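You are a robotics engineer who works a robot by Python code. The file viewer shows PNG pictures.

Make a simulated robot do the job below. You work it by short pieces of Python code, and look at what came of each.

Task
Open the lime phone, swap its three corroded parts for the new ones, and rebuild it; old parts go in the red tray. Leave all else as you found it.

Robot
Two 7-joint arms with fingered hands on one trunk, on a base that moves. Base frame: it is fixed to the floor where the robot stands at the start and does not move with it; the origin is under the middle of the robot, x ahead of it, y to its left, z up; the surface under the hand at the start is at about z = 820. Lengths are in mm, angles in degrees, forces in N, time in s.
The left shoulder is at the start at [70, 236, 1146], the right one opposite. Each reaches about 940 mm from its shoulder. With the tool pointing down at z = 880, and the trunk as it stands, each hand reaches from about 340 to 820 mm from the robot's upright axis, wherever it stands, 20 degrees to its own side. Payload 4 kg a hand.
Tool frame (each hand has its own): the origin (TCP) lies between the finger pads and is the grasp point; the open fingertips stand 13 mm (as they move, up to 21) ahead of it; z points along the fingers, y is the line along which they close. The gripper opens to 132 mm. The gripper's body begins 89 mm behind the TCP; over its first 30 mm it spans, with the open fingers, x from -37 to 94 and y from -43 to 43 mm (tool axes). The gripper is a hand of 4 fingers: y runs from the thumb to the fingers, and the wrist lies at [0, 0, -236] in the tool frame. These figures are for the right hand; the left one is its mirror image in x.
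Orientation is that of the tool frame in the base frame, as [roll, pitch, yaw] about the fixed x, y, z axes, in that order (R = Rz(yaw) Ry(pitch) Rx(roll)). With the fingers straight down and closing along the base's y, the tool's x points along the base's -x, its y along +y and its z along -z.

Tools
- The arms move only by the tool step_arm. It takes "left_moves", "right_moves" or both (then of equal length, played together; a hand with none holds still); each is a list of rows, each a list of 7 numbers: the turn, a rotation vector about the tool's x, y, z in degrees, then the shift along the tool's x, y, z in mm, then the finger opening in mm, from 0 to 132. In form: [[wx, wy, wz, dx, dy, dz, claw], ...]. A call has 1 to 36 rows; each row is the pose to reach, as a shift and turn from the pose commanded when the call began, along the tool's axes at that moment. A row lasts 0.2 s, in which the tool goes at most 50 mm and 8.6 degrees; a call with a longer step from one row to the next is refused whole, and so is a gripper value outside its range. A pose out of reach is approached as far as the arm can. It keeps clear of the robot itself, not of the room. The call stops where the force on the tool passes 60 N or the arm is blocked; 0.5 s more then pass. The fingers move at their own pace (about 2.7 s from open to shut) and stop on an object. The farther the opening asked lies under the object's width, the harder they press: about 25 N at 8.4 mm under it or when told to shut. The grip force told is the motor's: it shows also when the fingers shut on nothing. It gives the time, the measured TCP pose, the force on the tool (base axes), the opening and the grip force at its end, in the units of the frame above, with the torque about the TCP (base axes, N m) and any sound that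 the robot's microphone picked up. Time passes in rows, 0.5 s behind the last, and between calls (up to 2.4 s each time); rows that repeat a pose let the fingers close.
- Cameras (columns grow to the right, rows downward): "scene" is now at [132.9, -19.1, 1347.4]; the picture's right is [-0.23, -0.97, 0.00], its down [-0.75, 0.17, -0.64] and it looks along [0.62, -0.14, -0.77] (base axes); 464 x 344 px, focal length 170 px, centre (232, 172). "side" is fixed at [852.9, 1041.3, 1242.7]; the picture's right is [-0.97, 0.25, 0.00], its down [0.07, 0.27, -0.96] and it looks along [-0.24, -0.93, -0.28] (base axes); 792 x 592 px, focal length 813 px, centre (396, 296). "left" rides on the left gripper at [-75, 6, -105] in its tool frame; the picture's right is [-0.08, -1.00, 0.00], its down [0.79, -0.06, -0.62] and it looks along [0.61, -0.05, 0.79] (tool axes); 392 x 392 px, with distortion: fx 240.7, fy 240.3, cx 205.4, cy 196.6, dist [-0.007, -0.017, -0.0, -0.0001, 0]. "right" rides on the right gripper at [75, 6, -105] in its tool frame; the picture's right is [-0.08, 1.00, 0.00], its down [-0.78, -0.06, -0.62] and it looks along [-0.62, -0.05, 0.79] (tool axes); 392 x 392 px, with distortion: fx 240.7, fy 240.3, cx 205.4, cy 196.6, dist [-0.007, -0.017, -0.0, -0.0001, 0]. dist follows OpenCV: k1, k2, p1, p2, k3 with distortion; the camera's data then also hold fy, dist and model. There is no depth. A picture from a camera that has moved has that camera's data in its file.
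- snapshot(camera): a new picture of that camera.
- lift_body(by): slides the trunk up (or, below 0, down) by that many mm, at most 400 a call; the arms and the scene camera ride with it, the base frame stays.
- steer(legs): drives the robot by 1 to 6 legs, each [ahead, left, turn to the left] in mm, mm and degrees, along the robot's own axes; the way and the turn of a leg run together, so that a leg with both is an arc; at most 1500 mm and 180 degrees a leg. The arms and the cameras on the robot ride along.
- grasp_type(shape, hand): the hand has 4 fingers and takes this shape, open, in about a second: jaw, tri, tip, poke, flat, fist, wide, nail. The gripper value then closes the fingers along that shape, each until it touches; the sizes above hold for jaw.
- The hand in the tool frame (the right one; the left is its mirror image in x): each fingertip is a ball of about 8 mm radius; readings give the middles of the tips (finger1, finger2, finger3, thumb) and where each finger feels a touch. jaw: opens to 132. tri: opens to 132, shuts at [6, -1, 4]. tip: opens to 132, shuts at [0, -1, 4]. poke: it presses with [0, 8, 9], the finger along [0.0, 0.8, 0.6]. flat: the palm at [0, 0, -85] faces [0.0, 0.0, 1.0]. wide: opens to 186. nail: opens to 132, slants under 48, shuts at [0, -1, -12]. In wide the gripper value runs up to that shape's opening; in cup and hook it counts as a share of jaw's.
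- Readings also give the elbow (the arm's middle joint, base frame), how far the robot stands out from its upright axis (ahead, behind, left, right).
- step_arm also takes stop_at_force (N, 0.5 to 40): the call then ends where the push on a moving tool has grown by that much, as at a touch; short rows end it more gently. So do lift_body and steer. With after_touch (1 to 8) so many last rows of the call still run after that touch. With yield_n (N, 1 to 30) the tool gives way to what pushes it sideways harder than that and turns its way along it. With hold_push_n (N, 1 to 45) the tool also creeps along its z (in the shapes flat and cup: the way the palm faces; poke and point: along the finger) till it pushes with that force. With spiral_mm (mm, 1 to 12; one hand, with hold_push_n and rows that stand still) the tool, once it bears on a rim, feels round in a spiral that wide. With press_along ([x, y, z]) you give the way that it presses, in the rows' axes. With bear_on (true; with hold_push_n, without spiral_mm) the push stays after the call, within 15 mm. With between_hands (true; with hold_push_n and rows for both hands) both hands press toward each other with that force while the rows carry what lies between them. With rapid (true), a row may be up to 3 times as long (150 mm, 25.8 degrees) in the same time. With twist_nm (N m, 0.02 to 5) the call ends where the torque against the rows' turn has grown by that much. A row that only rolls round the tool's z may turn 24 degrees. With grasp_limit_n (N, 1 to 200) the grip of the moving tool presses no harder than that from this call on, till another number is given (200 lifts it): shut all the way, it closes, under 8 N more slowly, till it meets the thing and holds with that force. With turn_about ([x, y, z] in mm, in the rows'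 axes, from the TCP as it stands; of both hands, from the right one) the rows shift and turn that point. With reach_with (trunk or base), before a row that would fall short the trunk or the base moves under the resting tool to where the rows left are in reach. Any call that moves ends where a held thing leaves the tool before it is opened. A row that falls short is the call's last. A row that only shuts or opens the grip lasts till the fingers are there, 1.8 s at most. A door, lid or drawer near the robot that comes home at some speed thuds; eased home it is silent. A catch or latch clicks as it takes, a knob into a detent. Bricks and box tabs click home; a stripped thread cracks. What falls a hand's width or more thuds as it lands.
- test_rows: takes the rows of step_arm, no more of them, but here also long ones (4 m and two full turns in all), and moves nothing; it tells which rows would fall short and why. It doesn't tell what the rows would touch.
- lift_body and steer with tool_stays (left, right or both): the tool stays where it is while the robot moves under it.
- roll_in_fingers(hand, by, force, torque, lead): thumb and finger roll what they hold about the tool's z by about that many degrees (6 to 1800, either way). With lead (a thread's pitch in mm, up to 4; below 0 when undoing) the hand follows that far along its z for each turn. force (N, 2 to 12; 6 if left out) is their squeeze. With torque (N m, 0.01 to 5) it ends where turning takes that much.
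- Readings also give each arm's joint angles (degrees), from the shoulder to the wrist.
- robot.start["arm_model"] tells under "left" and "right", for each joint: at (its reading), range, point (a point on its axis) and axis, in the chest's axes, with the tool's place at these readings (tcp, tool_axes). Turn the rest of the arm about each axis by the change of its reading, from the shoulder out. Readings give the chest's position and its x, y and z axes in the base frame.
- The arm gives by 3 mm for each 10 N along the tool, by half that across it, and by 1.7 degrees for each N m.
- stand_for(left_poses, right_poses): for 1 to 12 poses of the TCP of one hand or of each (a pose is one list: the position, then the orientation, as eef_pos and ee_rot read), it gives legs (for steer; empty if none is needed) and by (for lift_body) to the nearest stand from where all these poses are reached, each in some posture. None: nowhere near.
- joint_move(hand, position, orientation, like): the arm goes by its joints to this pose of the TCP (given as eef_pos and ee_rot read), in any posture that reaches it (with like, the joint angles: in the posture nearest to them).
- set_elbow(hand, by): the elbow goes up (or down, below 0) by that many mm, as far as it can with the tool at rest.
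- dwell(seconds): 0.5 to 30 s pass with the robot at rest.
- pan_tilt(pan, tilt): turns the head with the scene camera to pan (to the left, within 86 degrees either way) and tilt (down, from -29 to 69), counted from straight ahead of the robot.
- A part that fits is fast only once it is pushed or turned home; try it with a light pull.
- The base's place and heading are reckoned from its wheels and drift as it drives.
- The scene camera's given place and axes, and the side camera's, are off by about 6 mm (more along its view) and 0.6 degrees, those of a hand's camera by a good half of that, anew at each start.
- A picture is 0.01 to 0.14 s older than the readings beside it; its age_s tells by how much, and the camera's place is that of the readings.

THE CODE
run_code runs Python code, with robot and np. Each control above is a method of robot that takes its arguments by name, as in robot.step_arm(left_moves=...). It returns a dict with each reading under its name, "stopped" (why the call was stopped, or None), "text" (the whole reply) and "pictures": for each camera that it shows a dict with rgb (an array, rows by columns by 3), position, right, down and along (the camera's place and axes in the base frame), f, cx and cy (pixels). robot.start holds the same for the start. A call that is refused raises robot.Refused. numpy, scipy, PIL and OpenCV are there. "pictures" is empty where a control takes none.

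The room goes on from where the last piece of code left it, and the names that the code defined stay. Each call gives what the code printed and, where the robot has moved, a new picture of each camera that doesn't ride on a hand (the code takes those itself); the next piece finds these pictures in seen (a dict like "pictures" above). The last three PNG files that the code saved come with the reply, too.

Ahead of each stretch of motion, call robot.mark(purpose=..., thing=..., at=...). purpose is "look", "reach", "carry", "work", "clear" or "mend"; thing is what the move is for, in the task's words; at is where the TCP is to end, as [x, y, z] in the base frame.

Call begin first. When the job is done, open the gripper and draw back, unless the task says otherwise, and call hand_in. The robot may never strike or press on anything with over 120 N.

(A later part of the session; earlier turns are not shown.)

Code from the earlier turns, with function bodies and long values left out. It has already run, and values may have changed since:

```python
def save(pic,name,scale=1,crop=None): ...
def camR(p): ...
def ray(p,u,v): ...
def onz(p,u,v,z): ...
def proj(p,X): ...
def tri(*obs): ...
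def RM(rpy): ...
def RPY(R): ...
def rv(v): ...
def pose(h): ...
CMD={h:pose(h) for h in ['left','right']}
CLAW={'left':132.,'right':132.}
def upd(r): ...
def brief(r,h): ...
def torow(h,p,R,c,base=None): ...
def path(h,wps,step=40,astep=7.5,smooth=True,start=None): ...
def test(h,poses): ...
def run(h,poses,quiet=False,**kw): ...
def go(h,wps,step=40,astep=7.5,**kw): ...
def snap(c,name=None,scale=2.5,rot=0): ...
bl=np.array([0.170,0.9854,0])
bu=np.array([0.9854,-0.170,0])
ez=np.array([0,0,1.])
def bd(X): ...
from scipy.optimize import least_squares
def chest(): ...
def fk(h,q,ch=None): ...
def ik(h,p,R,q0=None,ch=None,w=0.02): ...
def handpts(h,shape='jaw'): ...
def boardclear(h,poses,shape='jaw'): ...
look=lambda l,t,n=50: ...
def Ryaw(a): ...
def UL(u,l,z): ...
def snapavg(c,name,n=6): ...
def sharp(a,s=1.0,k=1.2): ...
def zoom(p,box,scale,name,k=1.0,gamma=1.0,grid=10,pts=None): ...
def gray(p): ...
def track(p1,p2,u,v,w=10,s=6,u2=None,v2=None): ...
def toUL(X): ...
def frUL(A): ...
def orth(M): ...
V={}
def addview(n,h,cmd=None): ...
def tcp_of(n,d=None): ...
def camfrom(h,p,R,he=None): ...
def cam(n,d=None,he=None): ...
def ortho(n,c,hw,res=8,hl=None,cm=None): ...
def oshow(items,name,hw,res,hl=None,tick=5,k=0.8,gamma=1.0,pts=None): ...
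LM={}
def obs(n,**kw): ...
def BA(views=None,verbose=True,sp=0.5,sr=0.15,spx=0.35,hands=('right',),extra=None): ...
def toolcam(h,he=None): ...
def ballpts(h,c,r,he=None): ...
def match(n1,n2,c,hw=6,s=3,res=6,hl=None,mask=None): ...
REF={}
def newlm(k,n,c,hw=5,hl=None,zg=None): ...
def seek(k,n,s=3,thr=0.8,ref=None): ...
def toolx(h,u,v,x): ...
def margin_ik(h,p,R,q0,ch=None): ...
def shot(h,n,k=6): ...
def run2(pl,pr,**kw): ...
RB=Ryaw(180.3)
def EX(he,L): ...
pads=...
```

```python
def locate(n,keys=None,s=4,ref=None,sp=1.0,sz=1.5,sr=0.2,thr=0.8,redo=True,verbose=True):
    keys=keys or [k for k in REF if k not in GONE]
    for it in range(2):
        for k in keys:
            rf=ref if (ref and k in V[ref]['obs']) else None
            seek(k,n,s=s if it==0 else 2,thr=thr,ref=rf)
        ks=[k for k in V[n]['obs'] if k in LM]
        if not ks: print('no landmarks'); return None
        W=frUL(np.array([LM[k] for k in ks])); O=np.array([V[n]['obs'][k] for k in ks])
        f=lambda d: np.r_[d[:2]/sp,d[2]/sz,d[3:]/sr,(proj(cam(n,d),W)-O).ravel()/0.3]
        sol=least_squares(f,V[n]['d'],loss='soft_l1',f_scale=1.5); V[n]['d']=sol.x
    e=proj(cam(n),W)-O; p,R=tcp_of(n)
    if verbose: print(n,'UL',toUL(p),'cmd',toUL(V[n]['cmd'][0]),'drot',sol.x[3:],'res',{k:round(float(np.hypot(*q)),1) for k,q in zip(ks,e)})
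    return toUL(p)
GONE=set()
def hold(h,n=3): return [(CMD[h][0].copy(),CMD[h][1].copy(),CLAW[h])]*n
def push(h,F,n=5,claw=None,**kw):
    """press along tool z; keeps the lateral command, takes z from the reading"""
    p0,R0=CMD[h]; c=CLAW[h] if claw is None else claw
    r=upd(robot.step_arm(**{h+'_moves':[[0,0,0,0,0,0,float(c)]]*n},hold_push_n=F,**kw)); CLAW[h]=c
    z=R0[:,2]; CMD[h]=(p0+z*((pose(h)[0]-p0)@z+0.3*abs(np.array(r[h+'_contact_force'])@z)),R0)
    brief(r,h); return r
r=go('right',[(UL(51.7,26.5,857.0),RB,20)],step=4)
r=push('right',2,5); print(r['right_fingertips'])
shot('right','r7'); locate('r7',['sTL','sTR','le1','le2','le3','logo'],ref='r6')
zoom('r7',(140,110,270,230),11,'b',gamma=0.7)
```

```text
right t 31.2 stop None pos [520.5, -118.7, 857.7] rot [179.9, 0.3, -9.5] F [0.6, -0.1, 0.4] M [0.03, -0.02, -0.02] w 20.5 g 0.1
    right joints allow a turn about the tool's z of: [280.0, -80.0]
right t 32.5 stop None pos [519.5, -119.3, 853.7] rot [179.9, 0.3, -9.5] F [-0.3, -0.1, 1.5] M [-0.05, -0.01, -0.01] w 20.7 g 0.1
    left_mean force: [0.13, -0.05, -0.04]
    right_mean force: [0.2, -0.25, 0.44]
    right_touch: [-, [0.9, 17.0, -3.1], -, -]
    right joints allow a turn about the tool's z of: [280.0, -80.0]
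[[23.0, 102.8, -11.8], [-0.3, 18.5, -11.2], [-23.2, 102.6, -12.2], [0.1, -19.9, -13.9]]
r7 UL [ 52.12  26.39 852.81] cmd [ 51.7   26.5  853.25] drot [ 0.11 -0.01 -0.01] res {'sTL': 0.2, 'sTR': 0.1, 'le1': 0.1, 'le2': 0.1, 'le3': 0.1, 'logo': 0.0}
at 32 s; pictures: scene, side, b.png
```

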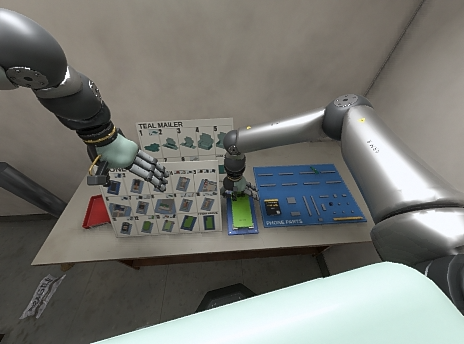

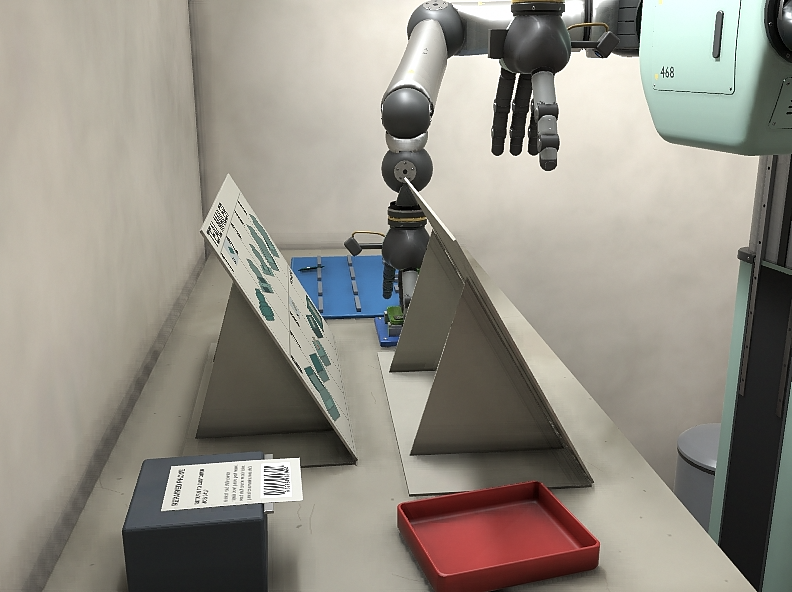

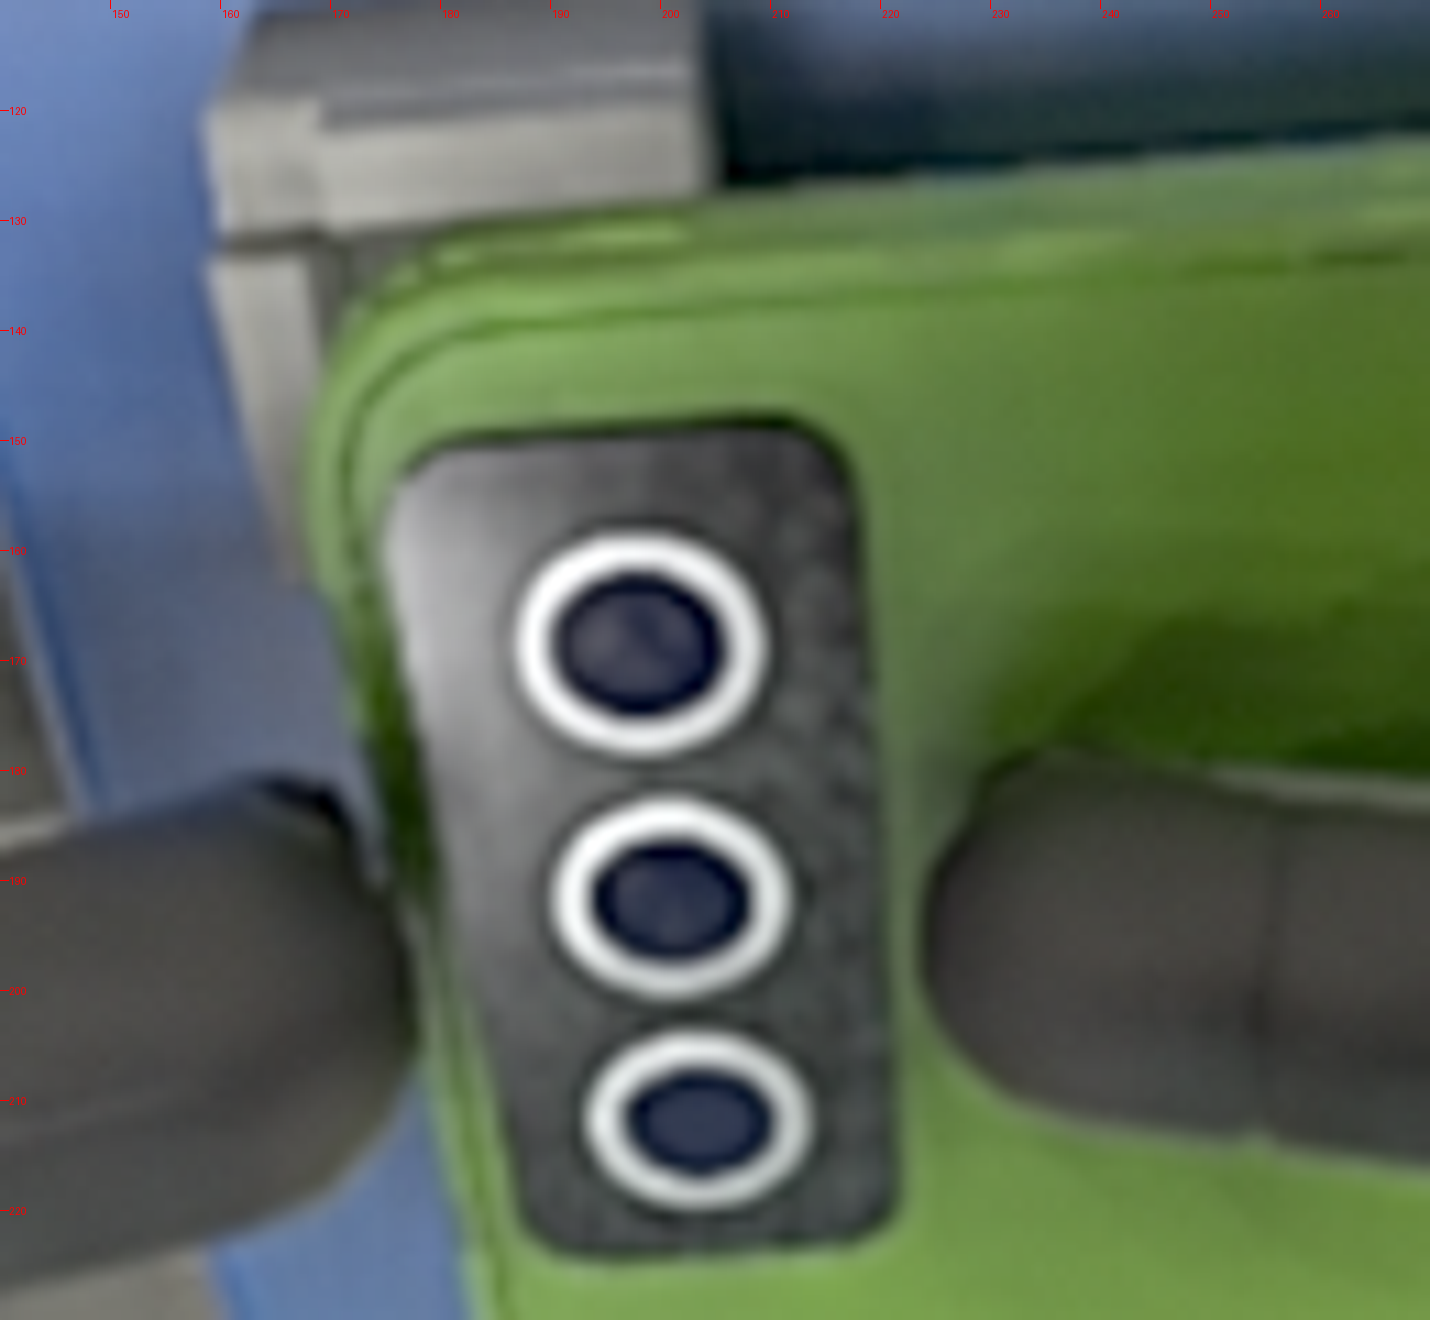

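```python
def rel(h,du=0,dl=0,dz=0,claw=None,n=1,dyaw=0):
    p,R=CMD[h]; c=CLAW[h] if claw is None else claw; d=du*bu+dl*bl+dz*ez
    return [(p+d*(i+1)/n,rv([0,0,dyaw*(i+1)/n])@R,c) for i in range(n)]
pp=rel('right',dz=0.8); pp+=[(pp[0][0],pp[0][1],13.0)]*2
r=run('right',pp,grasp_limit_n=5); print(r['right_fingertips'])
shot('right','r8'); locate('r8',['sTL','sTR','le1','le2','le3','logo'],ref='r7')
zoom('r8',(140,140,270,230),11,'b',gamma=0.7)
```

```text
right t 34.3 stop None pos [519.5, -118.8, 854.0] rot [179.9, 0.3, -9.5] F [0.6, 1.4, 1.2] M [-0.01, -0.03, 0.0] w 16.3 g 5.2
    left_mean force: [-0.04, -0.2, -0.14]
    right_mean force: [0.44, 1.26, 1.5]
    right_touch: [-, [-1.1, 10.0, -4.4], -, [1.0, -12.0, -3.3]]
    right joints allow a turn about the tool's z of: [280.0, -80.0]
[[22.8, 84.0, 2.0], [0.0, 14.6, -10.6], [-23.0, 81.5, 1.7], [-0.6, -18.2, -12.3]]
r8 UL [ 51.94  27.23 852.82] cmd [ 51.7   26.5  854.05] drot [-0.18  0.05  0.1 ] res {'sTL': 0.4, 'sTR': 0.1, 'le1': 0.2, 'le2': 0.2, 'le3': 0.1, 'logo': 0.1}
at 34 s; pictures: scene, side, b.png
```

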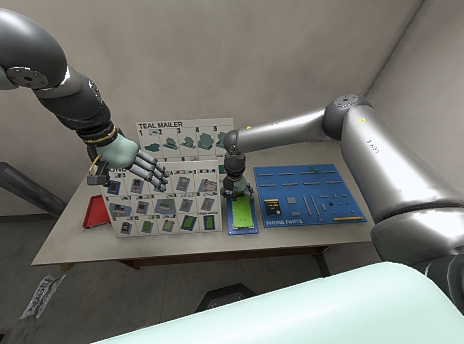

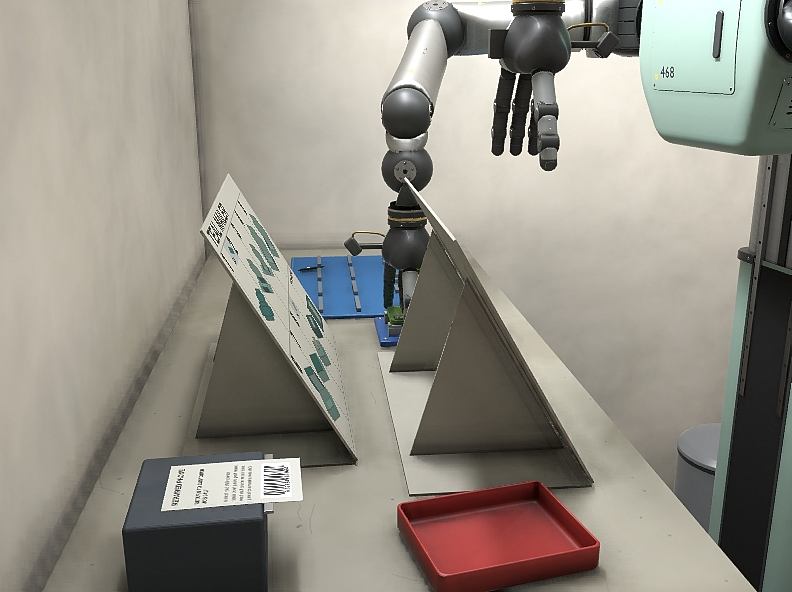

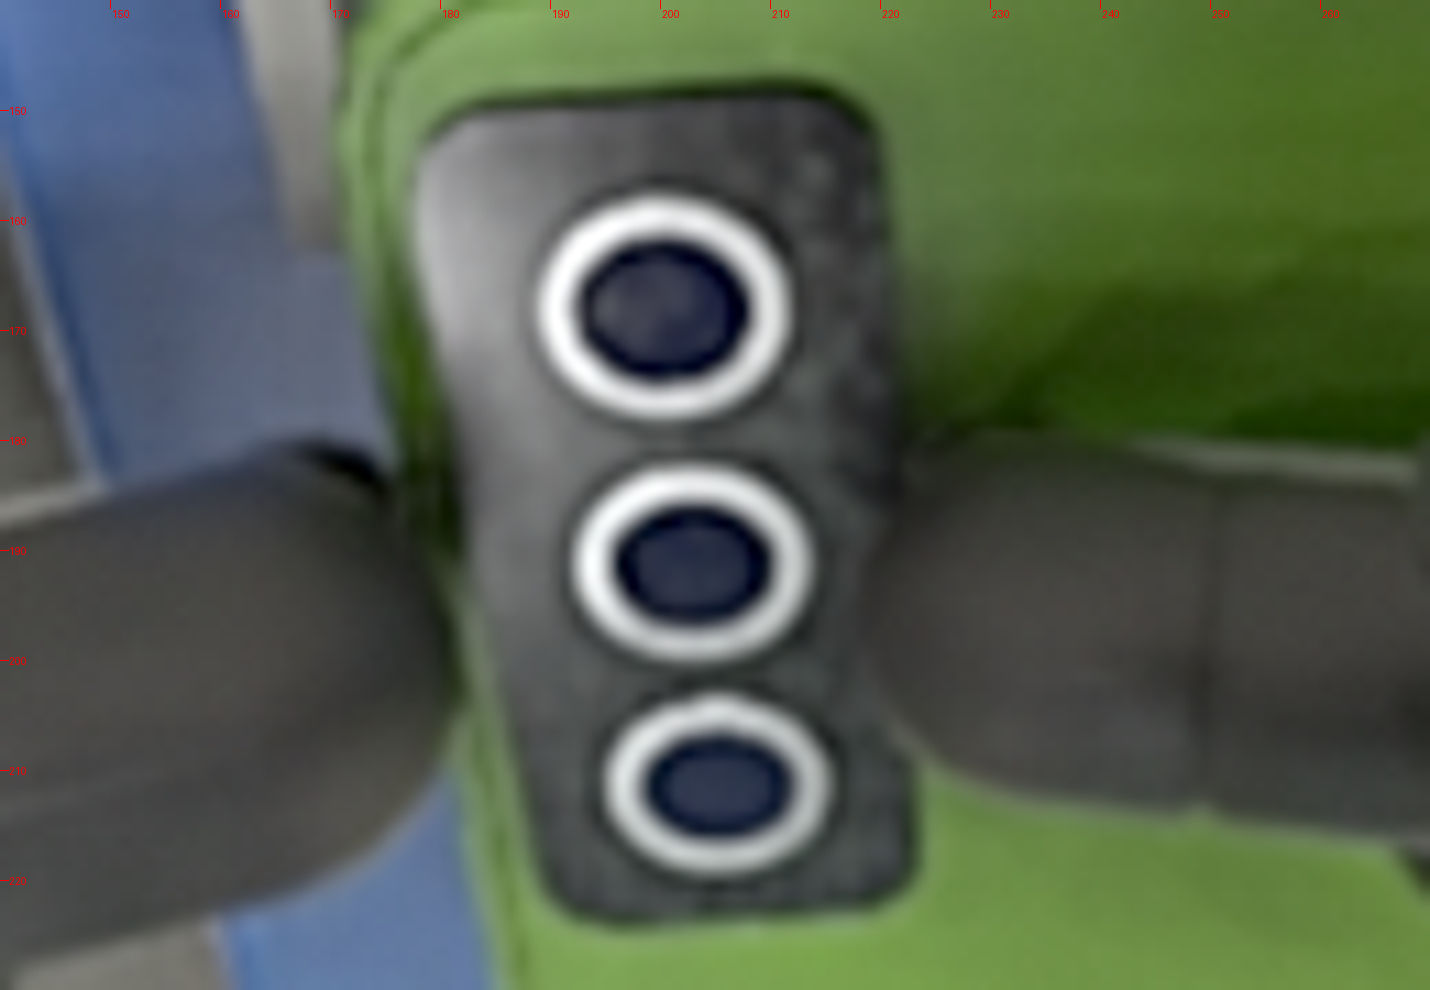

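```python
pp=rel('right',claw=20)+rel('right',dz=1.1,claw=20)*3
r=run('right',pp); print(r['right_fingertips'])
shot('right','r9'); locate('r9',['sTL','sTR','le1','le2','le3','logo'],ref='r7')
```

```text
right t 36.0 stop None pos [519.6, -117.1, 854.4] rot [179.9, 0.3, -9.5] F [-0.3, 0.3, 0.2] M [0.03, 0.01, 0.02] w 20.7 g 0.2
    left_mean force: [0.23, 0.09, -0.04]
    right_mean force: [-0.18, 0.33, -0.21]
    right joints allow a turn about the tool's z of: [280.0, -80.0]
[[23.5, 99.9, -10.2], [-0.8, 18.7, -11.2], [-23.6, 100.0, -9.6], [0.2, -19.9, -11.8]]
r9 UL [ 51.89  27.09 853.69] cmd [ 51.7   26.5  855.15] drot [-0.24  0.09  0.08] res {'sTL': 0.4, 'sTR': 0.1, 'le1': 0.2, 'le2': 0.3, 'le3': 0.1, 'logo': 0.1}
at 36 s; pictures: scene, side
```

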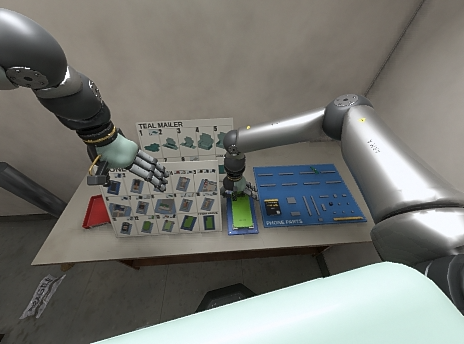

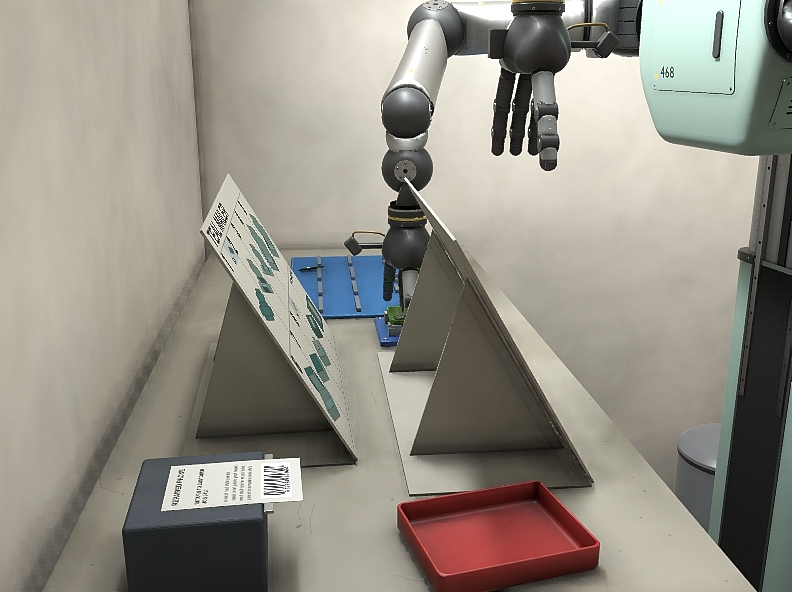

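```python
pp=rel('right',dl=-0.4,dz=-0.15,claw=20); pp+=[(pp[0][0],pp[0][1],9.0)]*3
r=run('right',pp,grasp_limit_n=5); print(r['right_fingertips'])
shot('right','r10'); locate('r10',['sTL','sTR','le1','le2','le3','logo'],ref='r7')
zoom('r10',(140,140,270,230),11,'b',gamma=0.7)
```

```text
right t 37.9 stop None pos [519.4, -119.2, 854.8] rot [179.9, 0.3, -9.5] F [-0.5, -0.5, 0.6] M [-0.02, 0.04, 0.03] w 13.1 g 4.5
    left_mean force: [-0.35, -0.07, 0.47]
    right_mean force: [-0.28, -0.18, 0.45]
    right_touch: [-, [-2.2, 8.5, -2.6], -, [1.7, -10.1, -4.5]]
    right joints allow a turn about the tool's z of: [280.0, -80.0]
[[22.7, 86.1, -0.2], [-0.5, 14.4, -11.2], [-22.1, 82.6, 0.5], [-0.1, -16.7, -12.9]]
r10 UL [ 51.86  26.13 854.01] cmd [ 51.7  26.1 855. ] drot [0.1  0.07 0.04] res {'sTL': 0.2, 'sTR': 0.1, 'le1': 0.1, 'le2': 0.2, 'le3': 0.2, 'logo': 0.1}
at 38 s; pictures: scene, side, b.png
```

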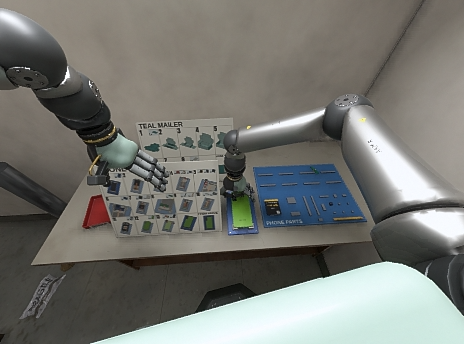

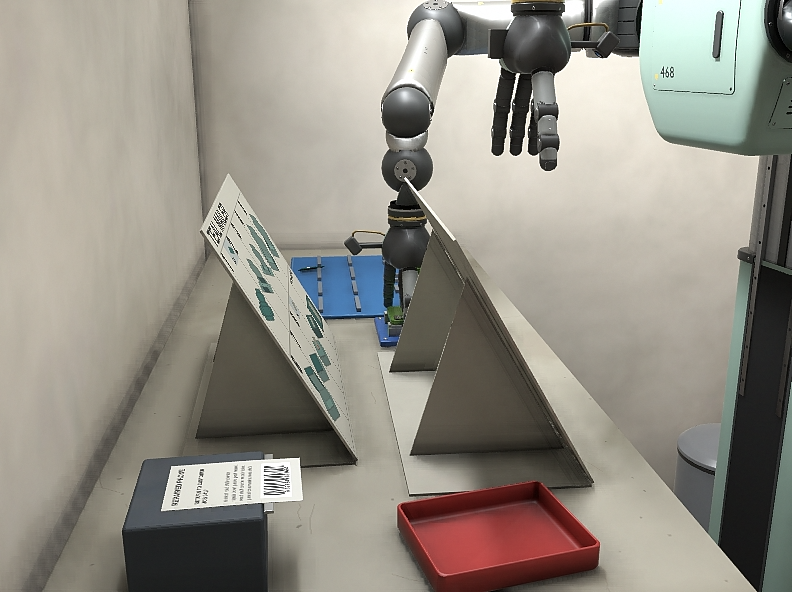

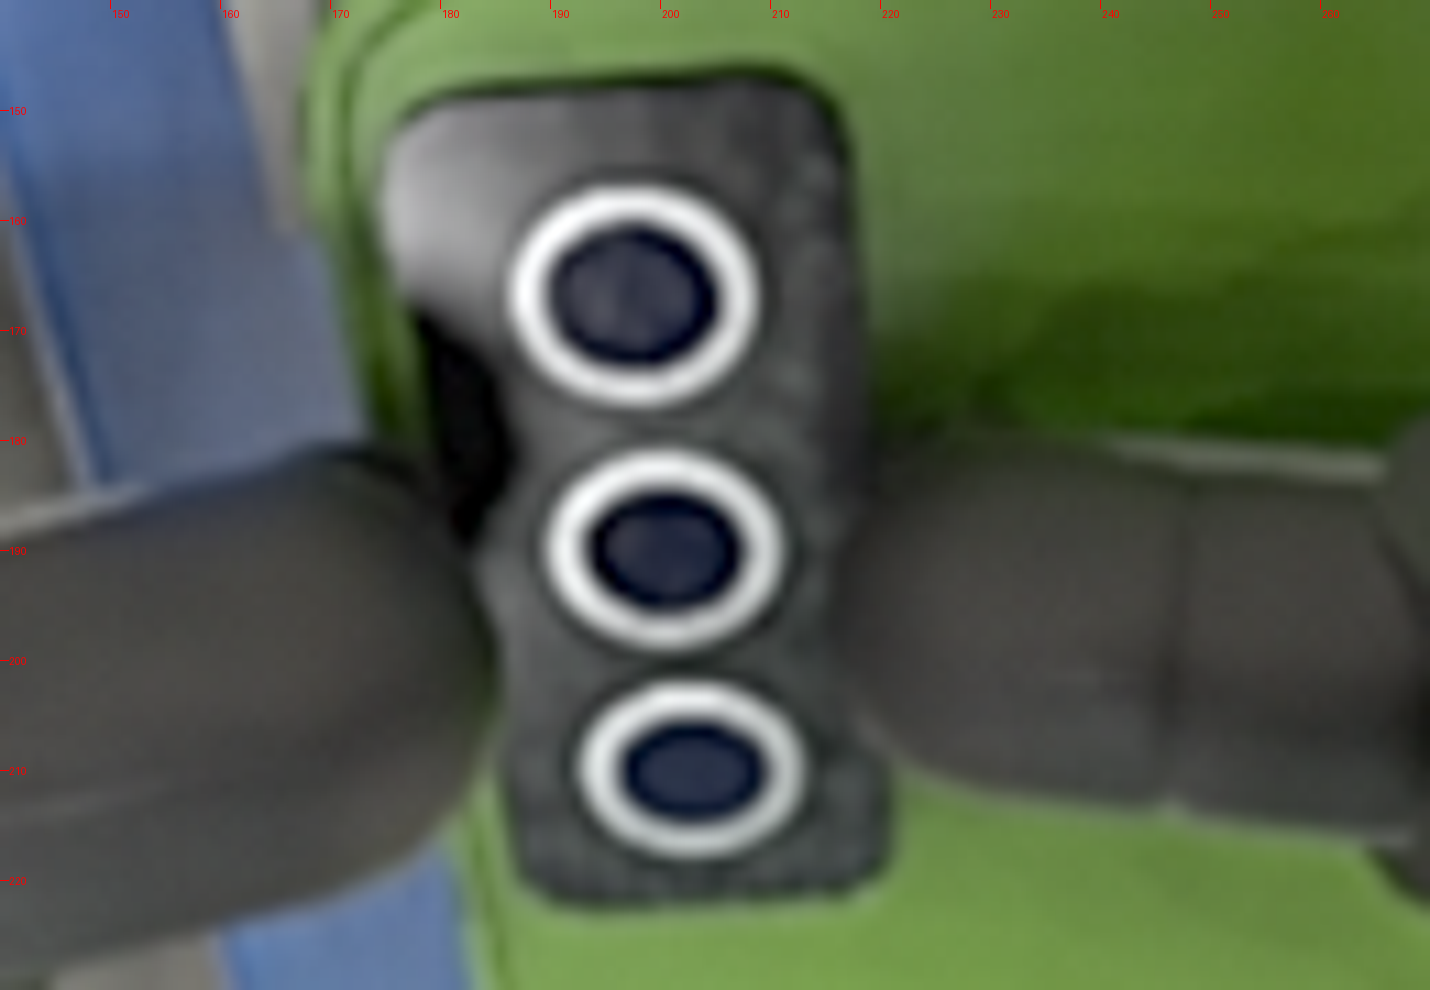

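```python
robot.mark(purpose='work',thing='camera lens cover',at=list(map(float,UL(51.7,26.3,865))))
r=run('right',rel('right',dz=-1.0,dl=0.2,claw=0)*3,grasp_limit_n=2); print(r['right_fingertips'])
r=run('right',hold('right',3),grasp_limit_n=10); print(r['right_fingertips'])
shot('right','r11'); locate('r11',['sTL','sTR','le1','le2','le3','logo'],ref='r7')
zoom('r11',(140,140,270,230),11,'b',gamma=0.7)
```

```text
right t 39.0 stop None pos [519.2, -118.8, 853.6] rot [179.9, 0.3, -9.5] F [1.4, 0.1, 2.0] M [0.0, 0.0, 0.04] w 14.0 g 1.9
    left_mean force: [0.0, -0.04, -0.28]
    right_mean force: [0.32, -0.2, 2.02]
    right_touch: [-, [-2.0, 8.8, -3.8], -, [3.9, -10.0, -4.2]]
    right joints allow a turn about the tool's z of: [280.0, -80.0]
[[23.0, 91.8, -4.1], [-0.5, 14.4, -11.2], [-22.6, 93.0, -4.3], [-0.1, -16.7, -12.9]]
right t 40.0 stop None pos [519.2, -118.8, 853.8] rot [179.9, 0.3, -9.4] F [0.8, 0.5, 2.4] M [0.0, -0.05, 0.02] w 13.1 g 10.3
    left_mean force: [-0.22, 0.07, 0.05]
    right_mean force: [0.48, 0.33, 1.85]
    right_touch: [-, [-1.3, 9.2, -3.9], -, [2.2, -10.2, -4.3]]
    right joints allow a turn about the tool's z of: [280.0, -80.0]
[[23.0, 82.3, 2.4], [-0.5, 14.4, -11.2], [-23.7, 80.1, 2.8], [0.1, -16.0, -11.7]]
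r11 UL [ 51.86  26.29 852.96] cmd [ 51.7  26.3 854. ] drot [0.02 0.01 0.08] res {'sTL': 0.0, 'sTR': 0.0, 'le1': 0.1, 'le2': 0.1, 'le3': 0.2, 'logo': 0.0}
at 40 s; pictures: scene, side, b.png
```

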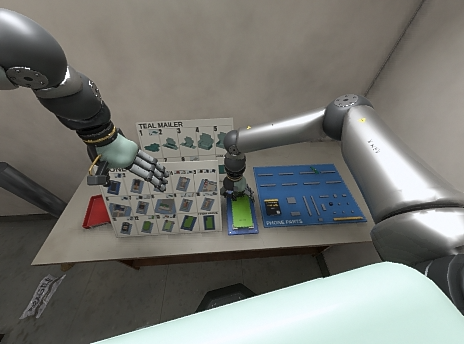

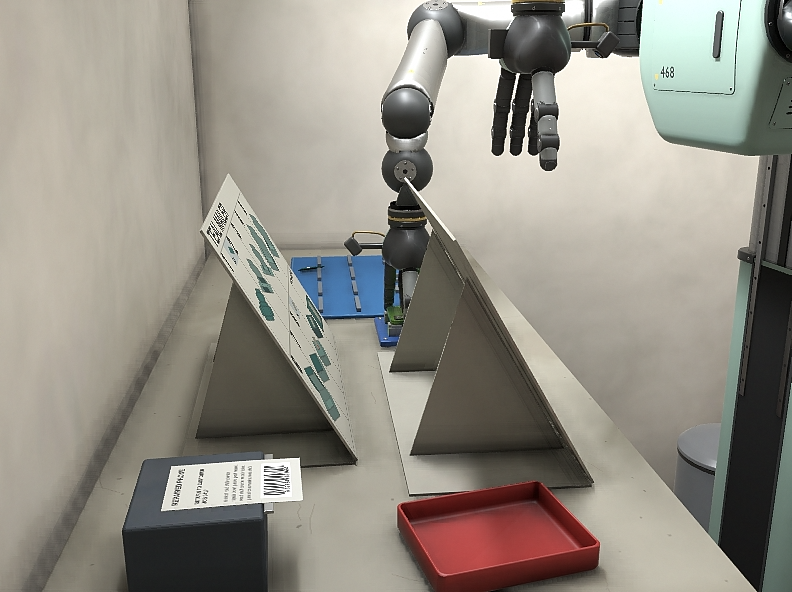

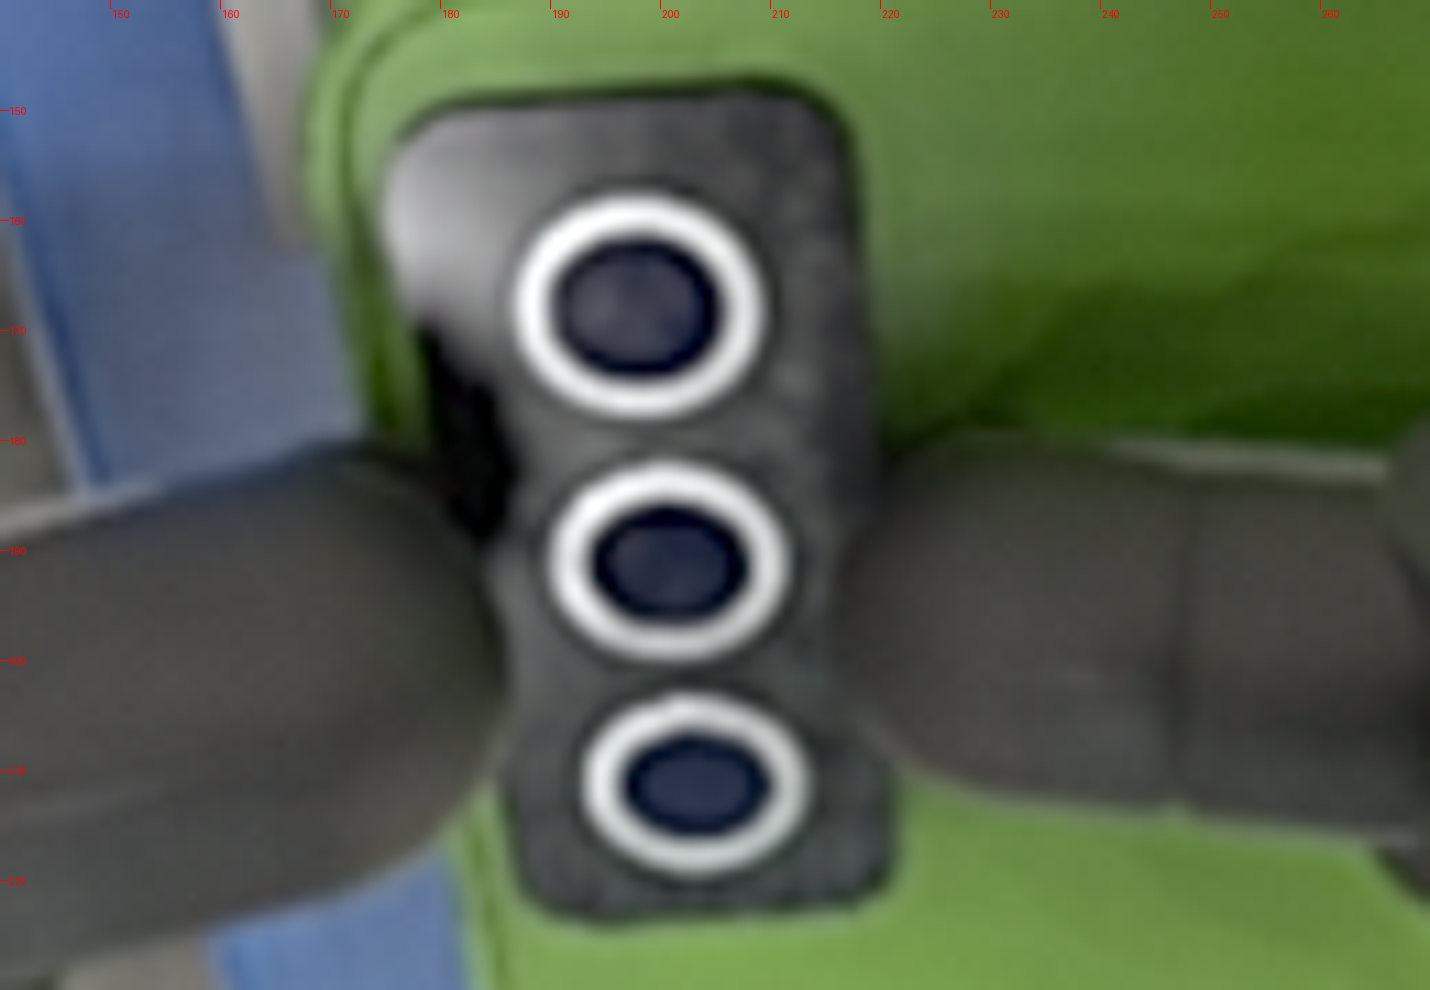

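```python
r=run('right',rel('right',dz=3.0,n=5)+rel('right',dz=3.0)*2)
shot('right','r12'); locate('r12',['sTL','sTR','logo'],ref='r7')
zoom('r12',(140,140,270,230),11,'b',gamma=0.7)
```

```text
right t 41.5 stop None pos [519.5, -119.8, 855.0] rot [179.9, 0.3, -9.5] F [-1.4, 1.2, -0.7] M [-0.01, -0.08, -0.04] w 11.9 g 10.3
    left_mean force: [-0.34, 0.0, 0.04]
    right_mean force: [-0.47, 0.0, -1.25]
    right_touch: [-, [-0.5, 9.2, -4.7], -, [1.6, -9.5, -3.2]]
    right joints allow a turn about the tool's z of: [280.0, -80.0]
r12 UL [ 52.19  26.05 854.98] cmd [ 51.7  26.3 857. ] drot [0.05 0.02 0.09] res {'sTL': 0.1, 'sTR': 0.1, 'logo': 0.2}
at 42 s; pictures: scene, side, b.png
```

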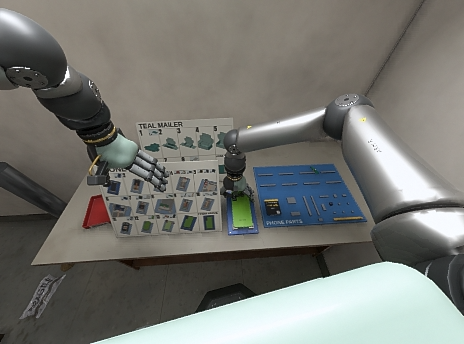

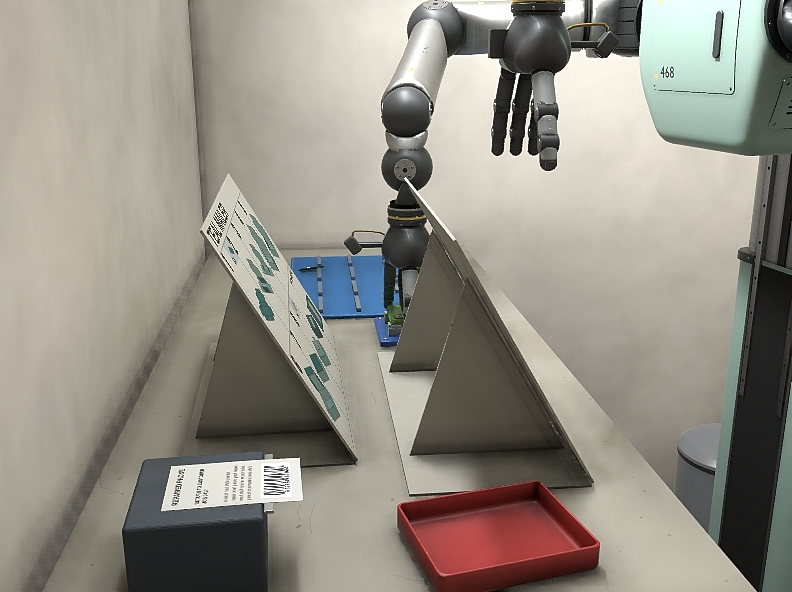

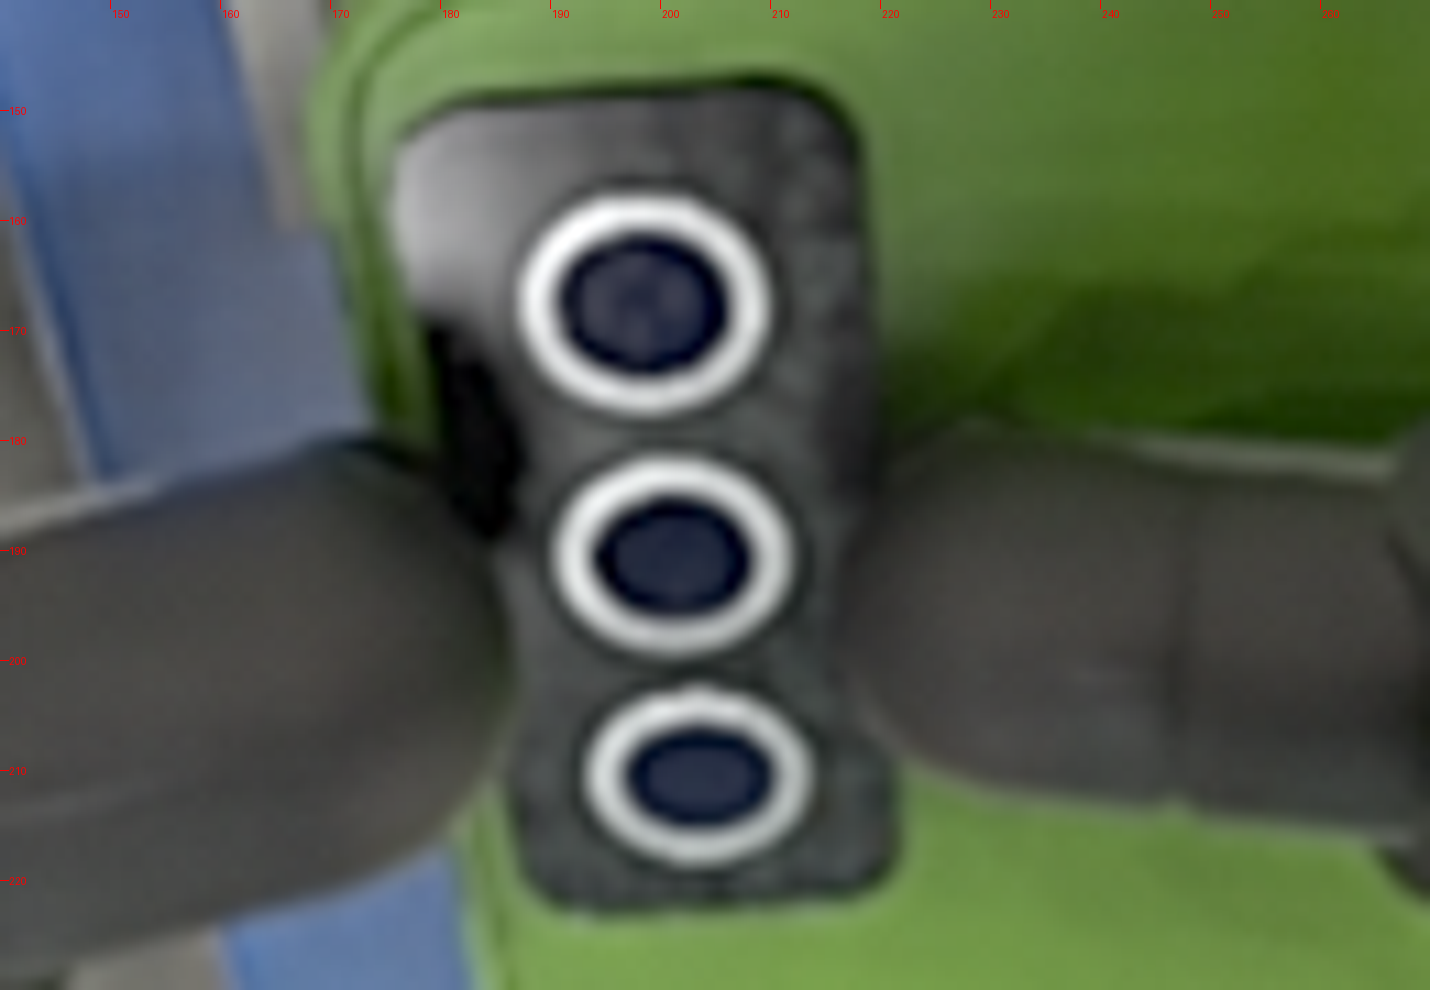

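```python
r=run('right',rel('right',dz=6.0,n=6)+rel('right',dz=6.0)*2)
shot('right','r13'); locate('r13',['sTL','sTR','logo'],ref='r7')
zoom('r13',(140,110,270,230),11,'b',gamma=0.7)
```

```text
right t 43.2 stop None pos [518.8, -118.6, 862.8] rot [179.9, 0.2, -9.5] F [-0.4, -1.0, -1.1] M [-0.01, -0.04, -0.01] w 11.8 g 10.3
    left_mean force: [-0.14, 0.02, 0.18]
    right_mean force: [-0.12, 0.07, -1.4]
    right_touch: [-, [-1.3, 9.6, -2.2], -, [1.8, -9.0, -3.2]]
    right joints allow a turn about the tool's z of: [280.0, -80.0]
r13 UL [ 52.3   26.68 862.11] cmd [ 51.7  26.3 863. ] drot [ 0.03 -0.01  0.07] res {'sTL': 0.0, 'sTR': 0.0}
at 43 s; pictures: scene, side, b.png
```

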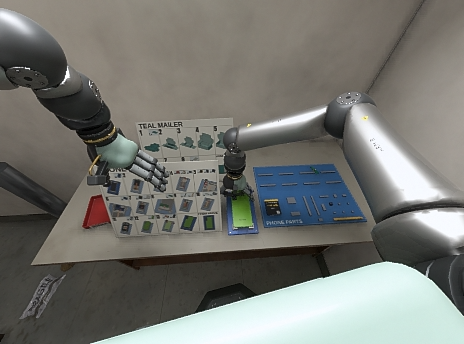

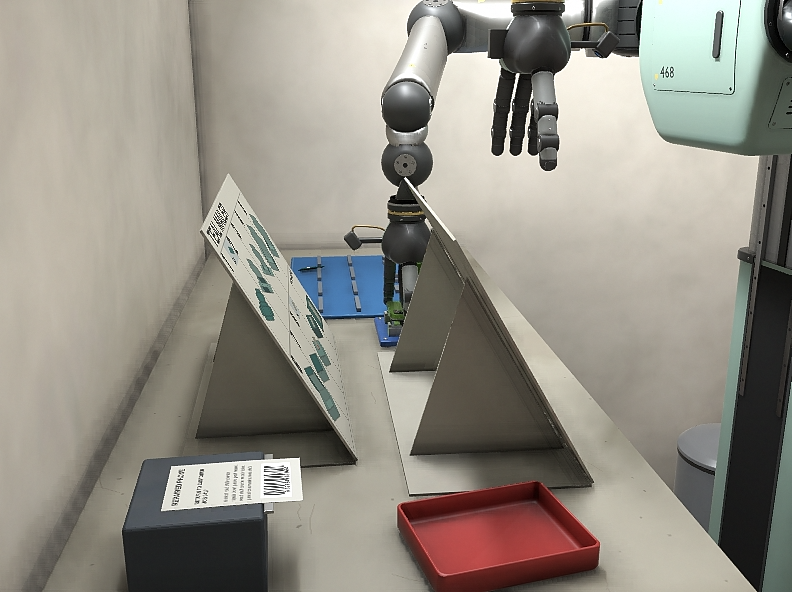

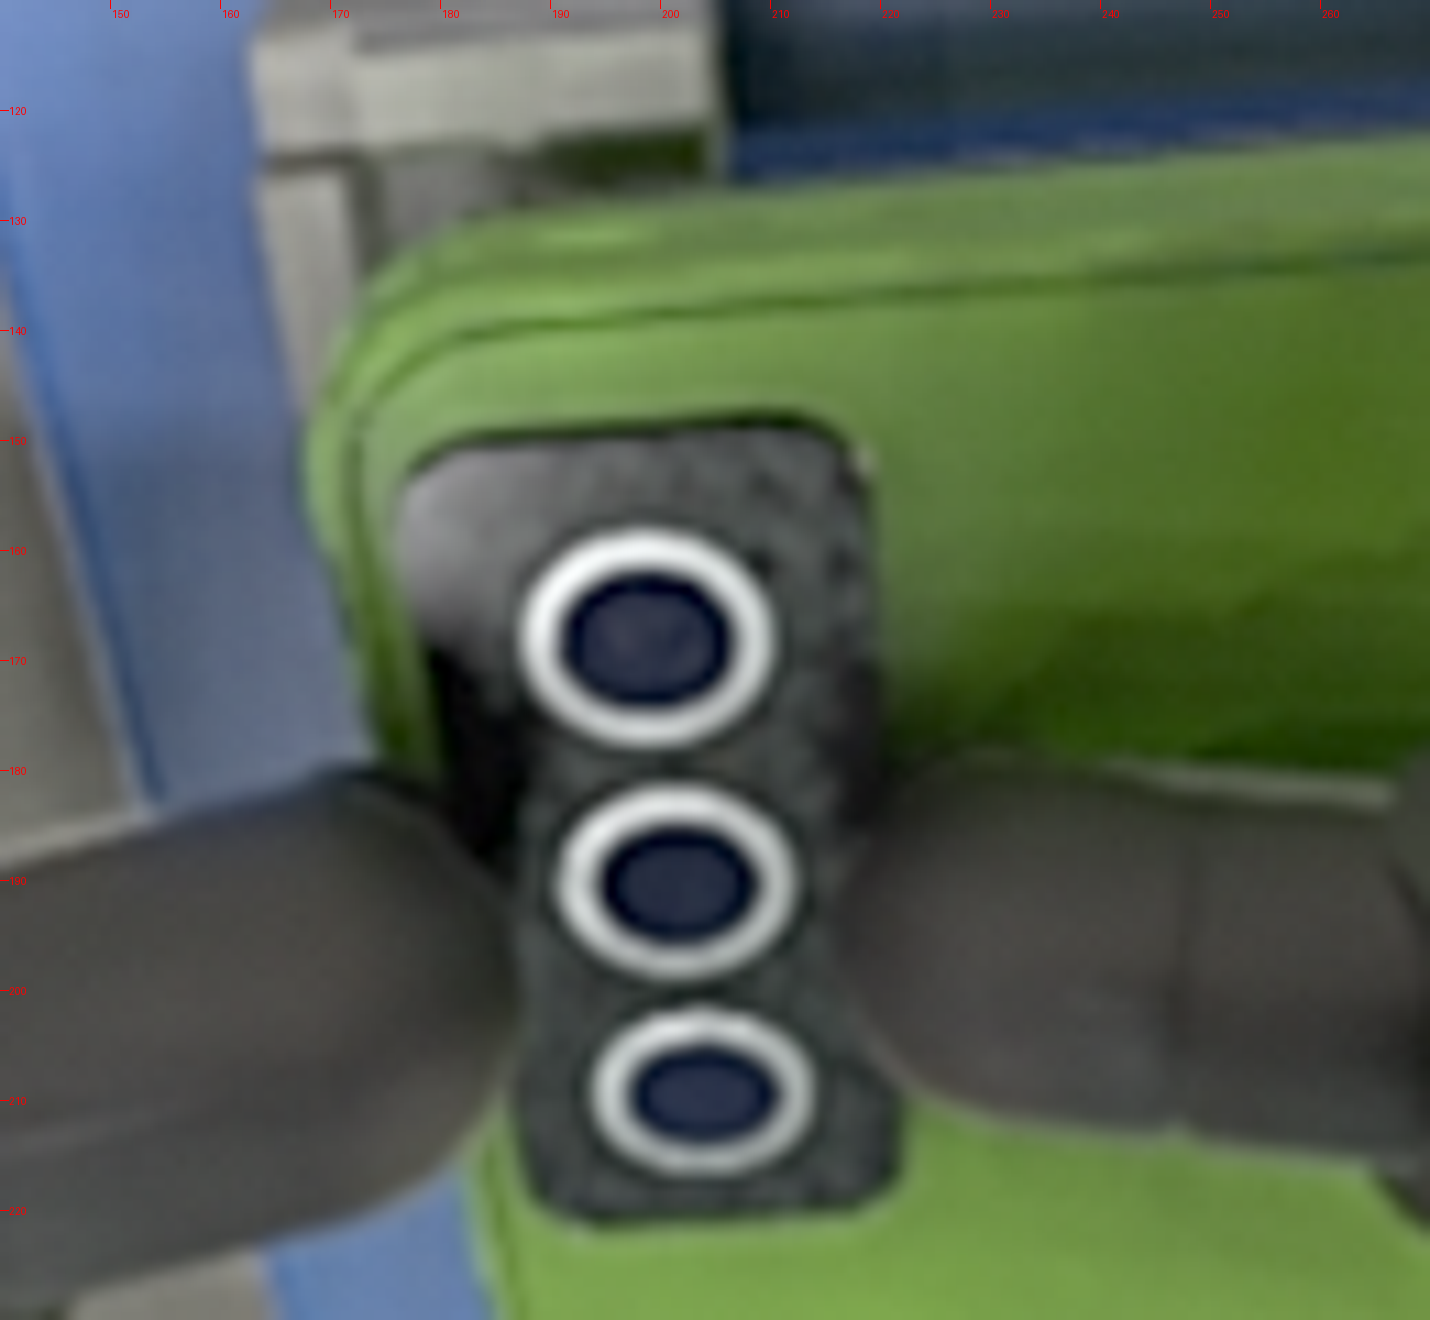

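```python
zoom('r13',(0,0,392,392),3,'a',grid=20)
robot.mark(purpose='mend',thing='lime phone back into its jig',at=list(map(float,UL(51.7,26.3,854))))
r=run('right',rel('right',dz=-8.6,n=9)+rel('right',dz=-8.6)*2)
shot('right','r14'); locate('r14',['sTL','sTR'],ref='r7')
for k in ['le1','le2','le3','logo']:
    c=toUL(onz(cam('r11'),*V['r11']['obs'][k],LM[k][2])); c2,m=match('r11','r14',c,5,3,hl=REF[k][2]); print(k,c2-c,m)
zoom('r14',(0,0,392,392),3,'b',grid=20)
```

```text
right t 45.5 stop None pos [517.7, -118.1, 854.5] rot [179.9, 0.3, -9.5] F [0.1, 0.3, 0.9] M [0.01, 0.02, 0.0] w 11.7 g 9.7
    left_mean force: [0.48, 0.57, -0.42]
    right_mean force: [0.51, 0.28, -0.51]
    right_touch: [-, [-1.0, 8.3, -3.4], -, [0.8, -9.7, -3.1]]
    right joints allow a turn about the tool's z of: [280.0, -80.0]
r14 UL [ 51.82  26.48 853.73] cmd [ 51.7  26.3 854.4] drot [0.03 0.   0.05] res {'sTL': 0.0, 'sTR': 0.0}
le1 [-0.18 -0.12  0.  ] 0.9945135116577148
le2 [-0.13 -0.08  0.  ] 0.9919289946556091
le3 [-0.11 -0.08  0.  ] 0.987472414970398
logo [0.44 0.41 0.  ] 0.9650209546089172
at 46 s; pictures: scene, side, a.png, b.png
```

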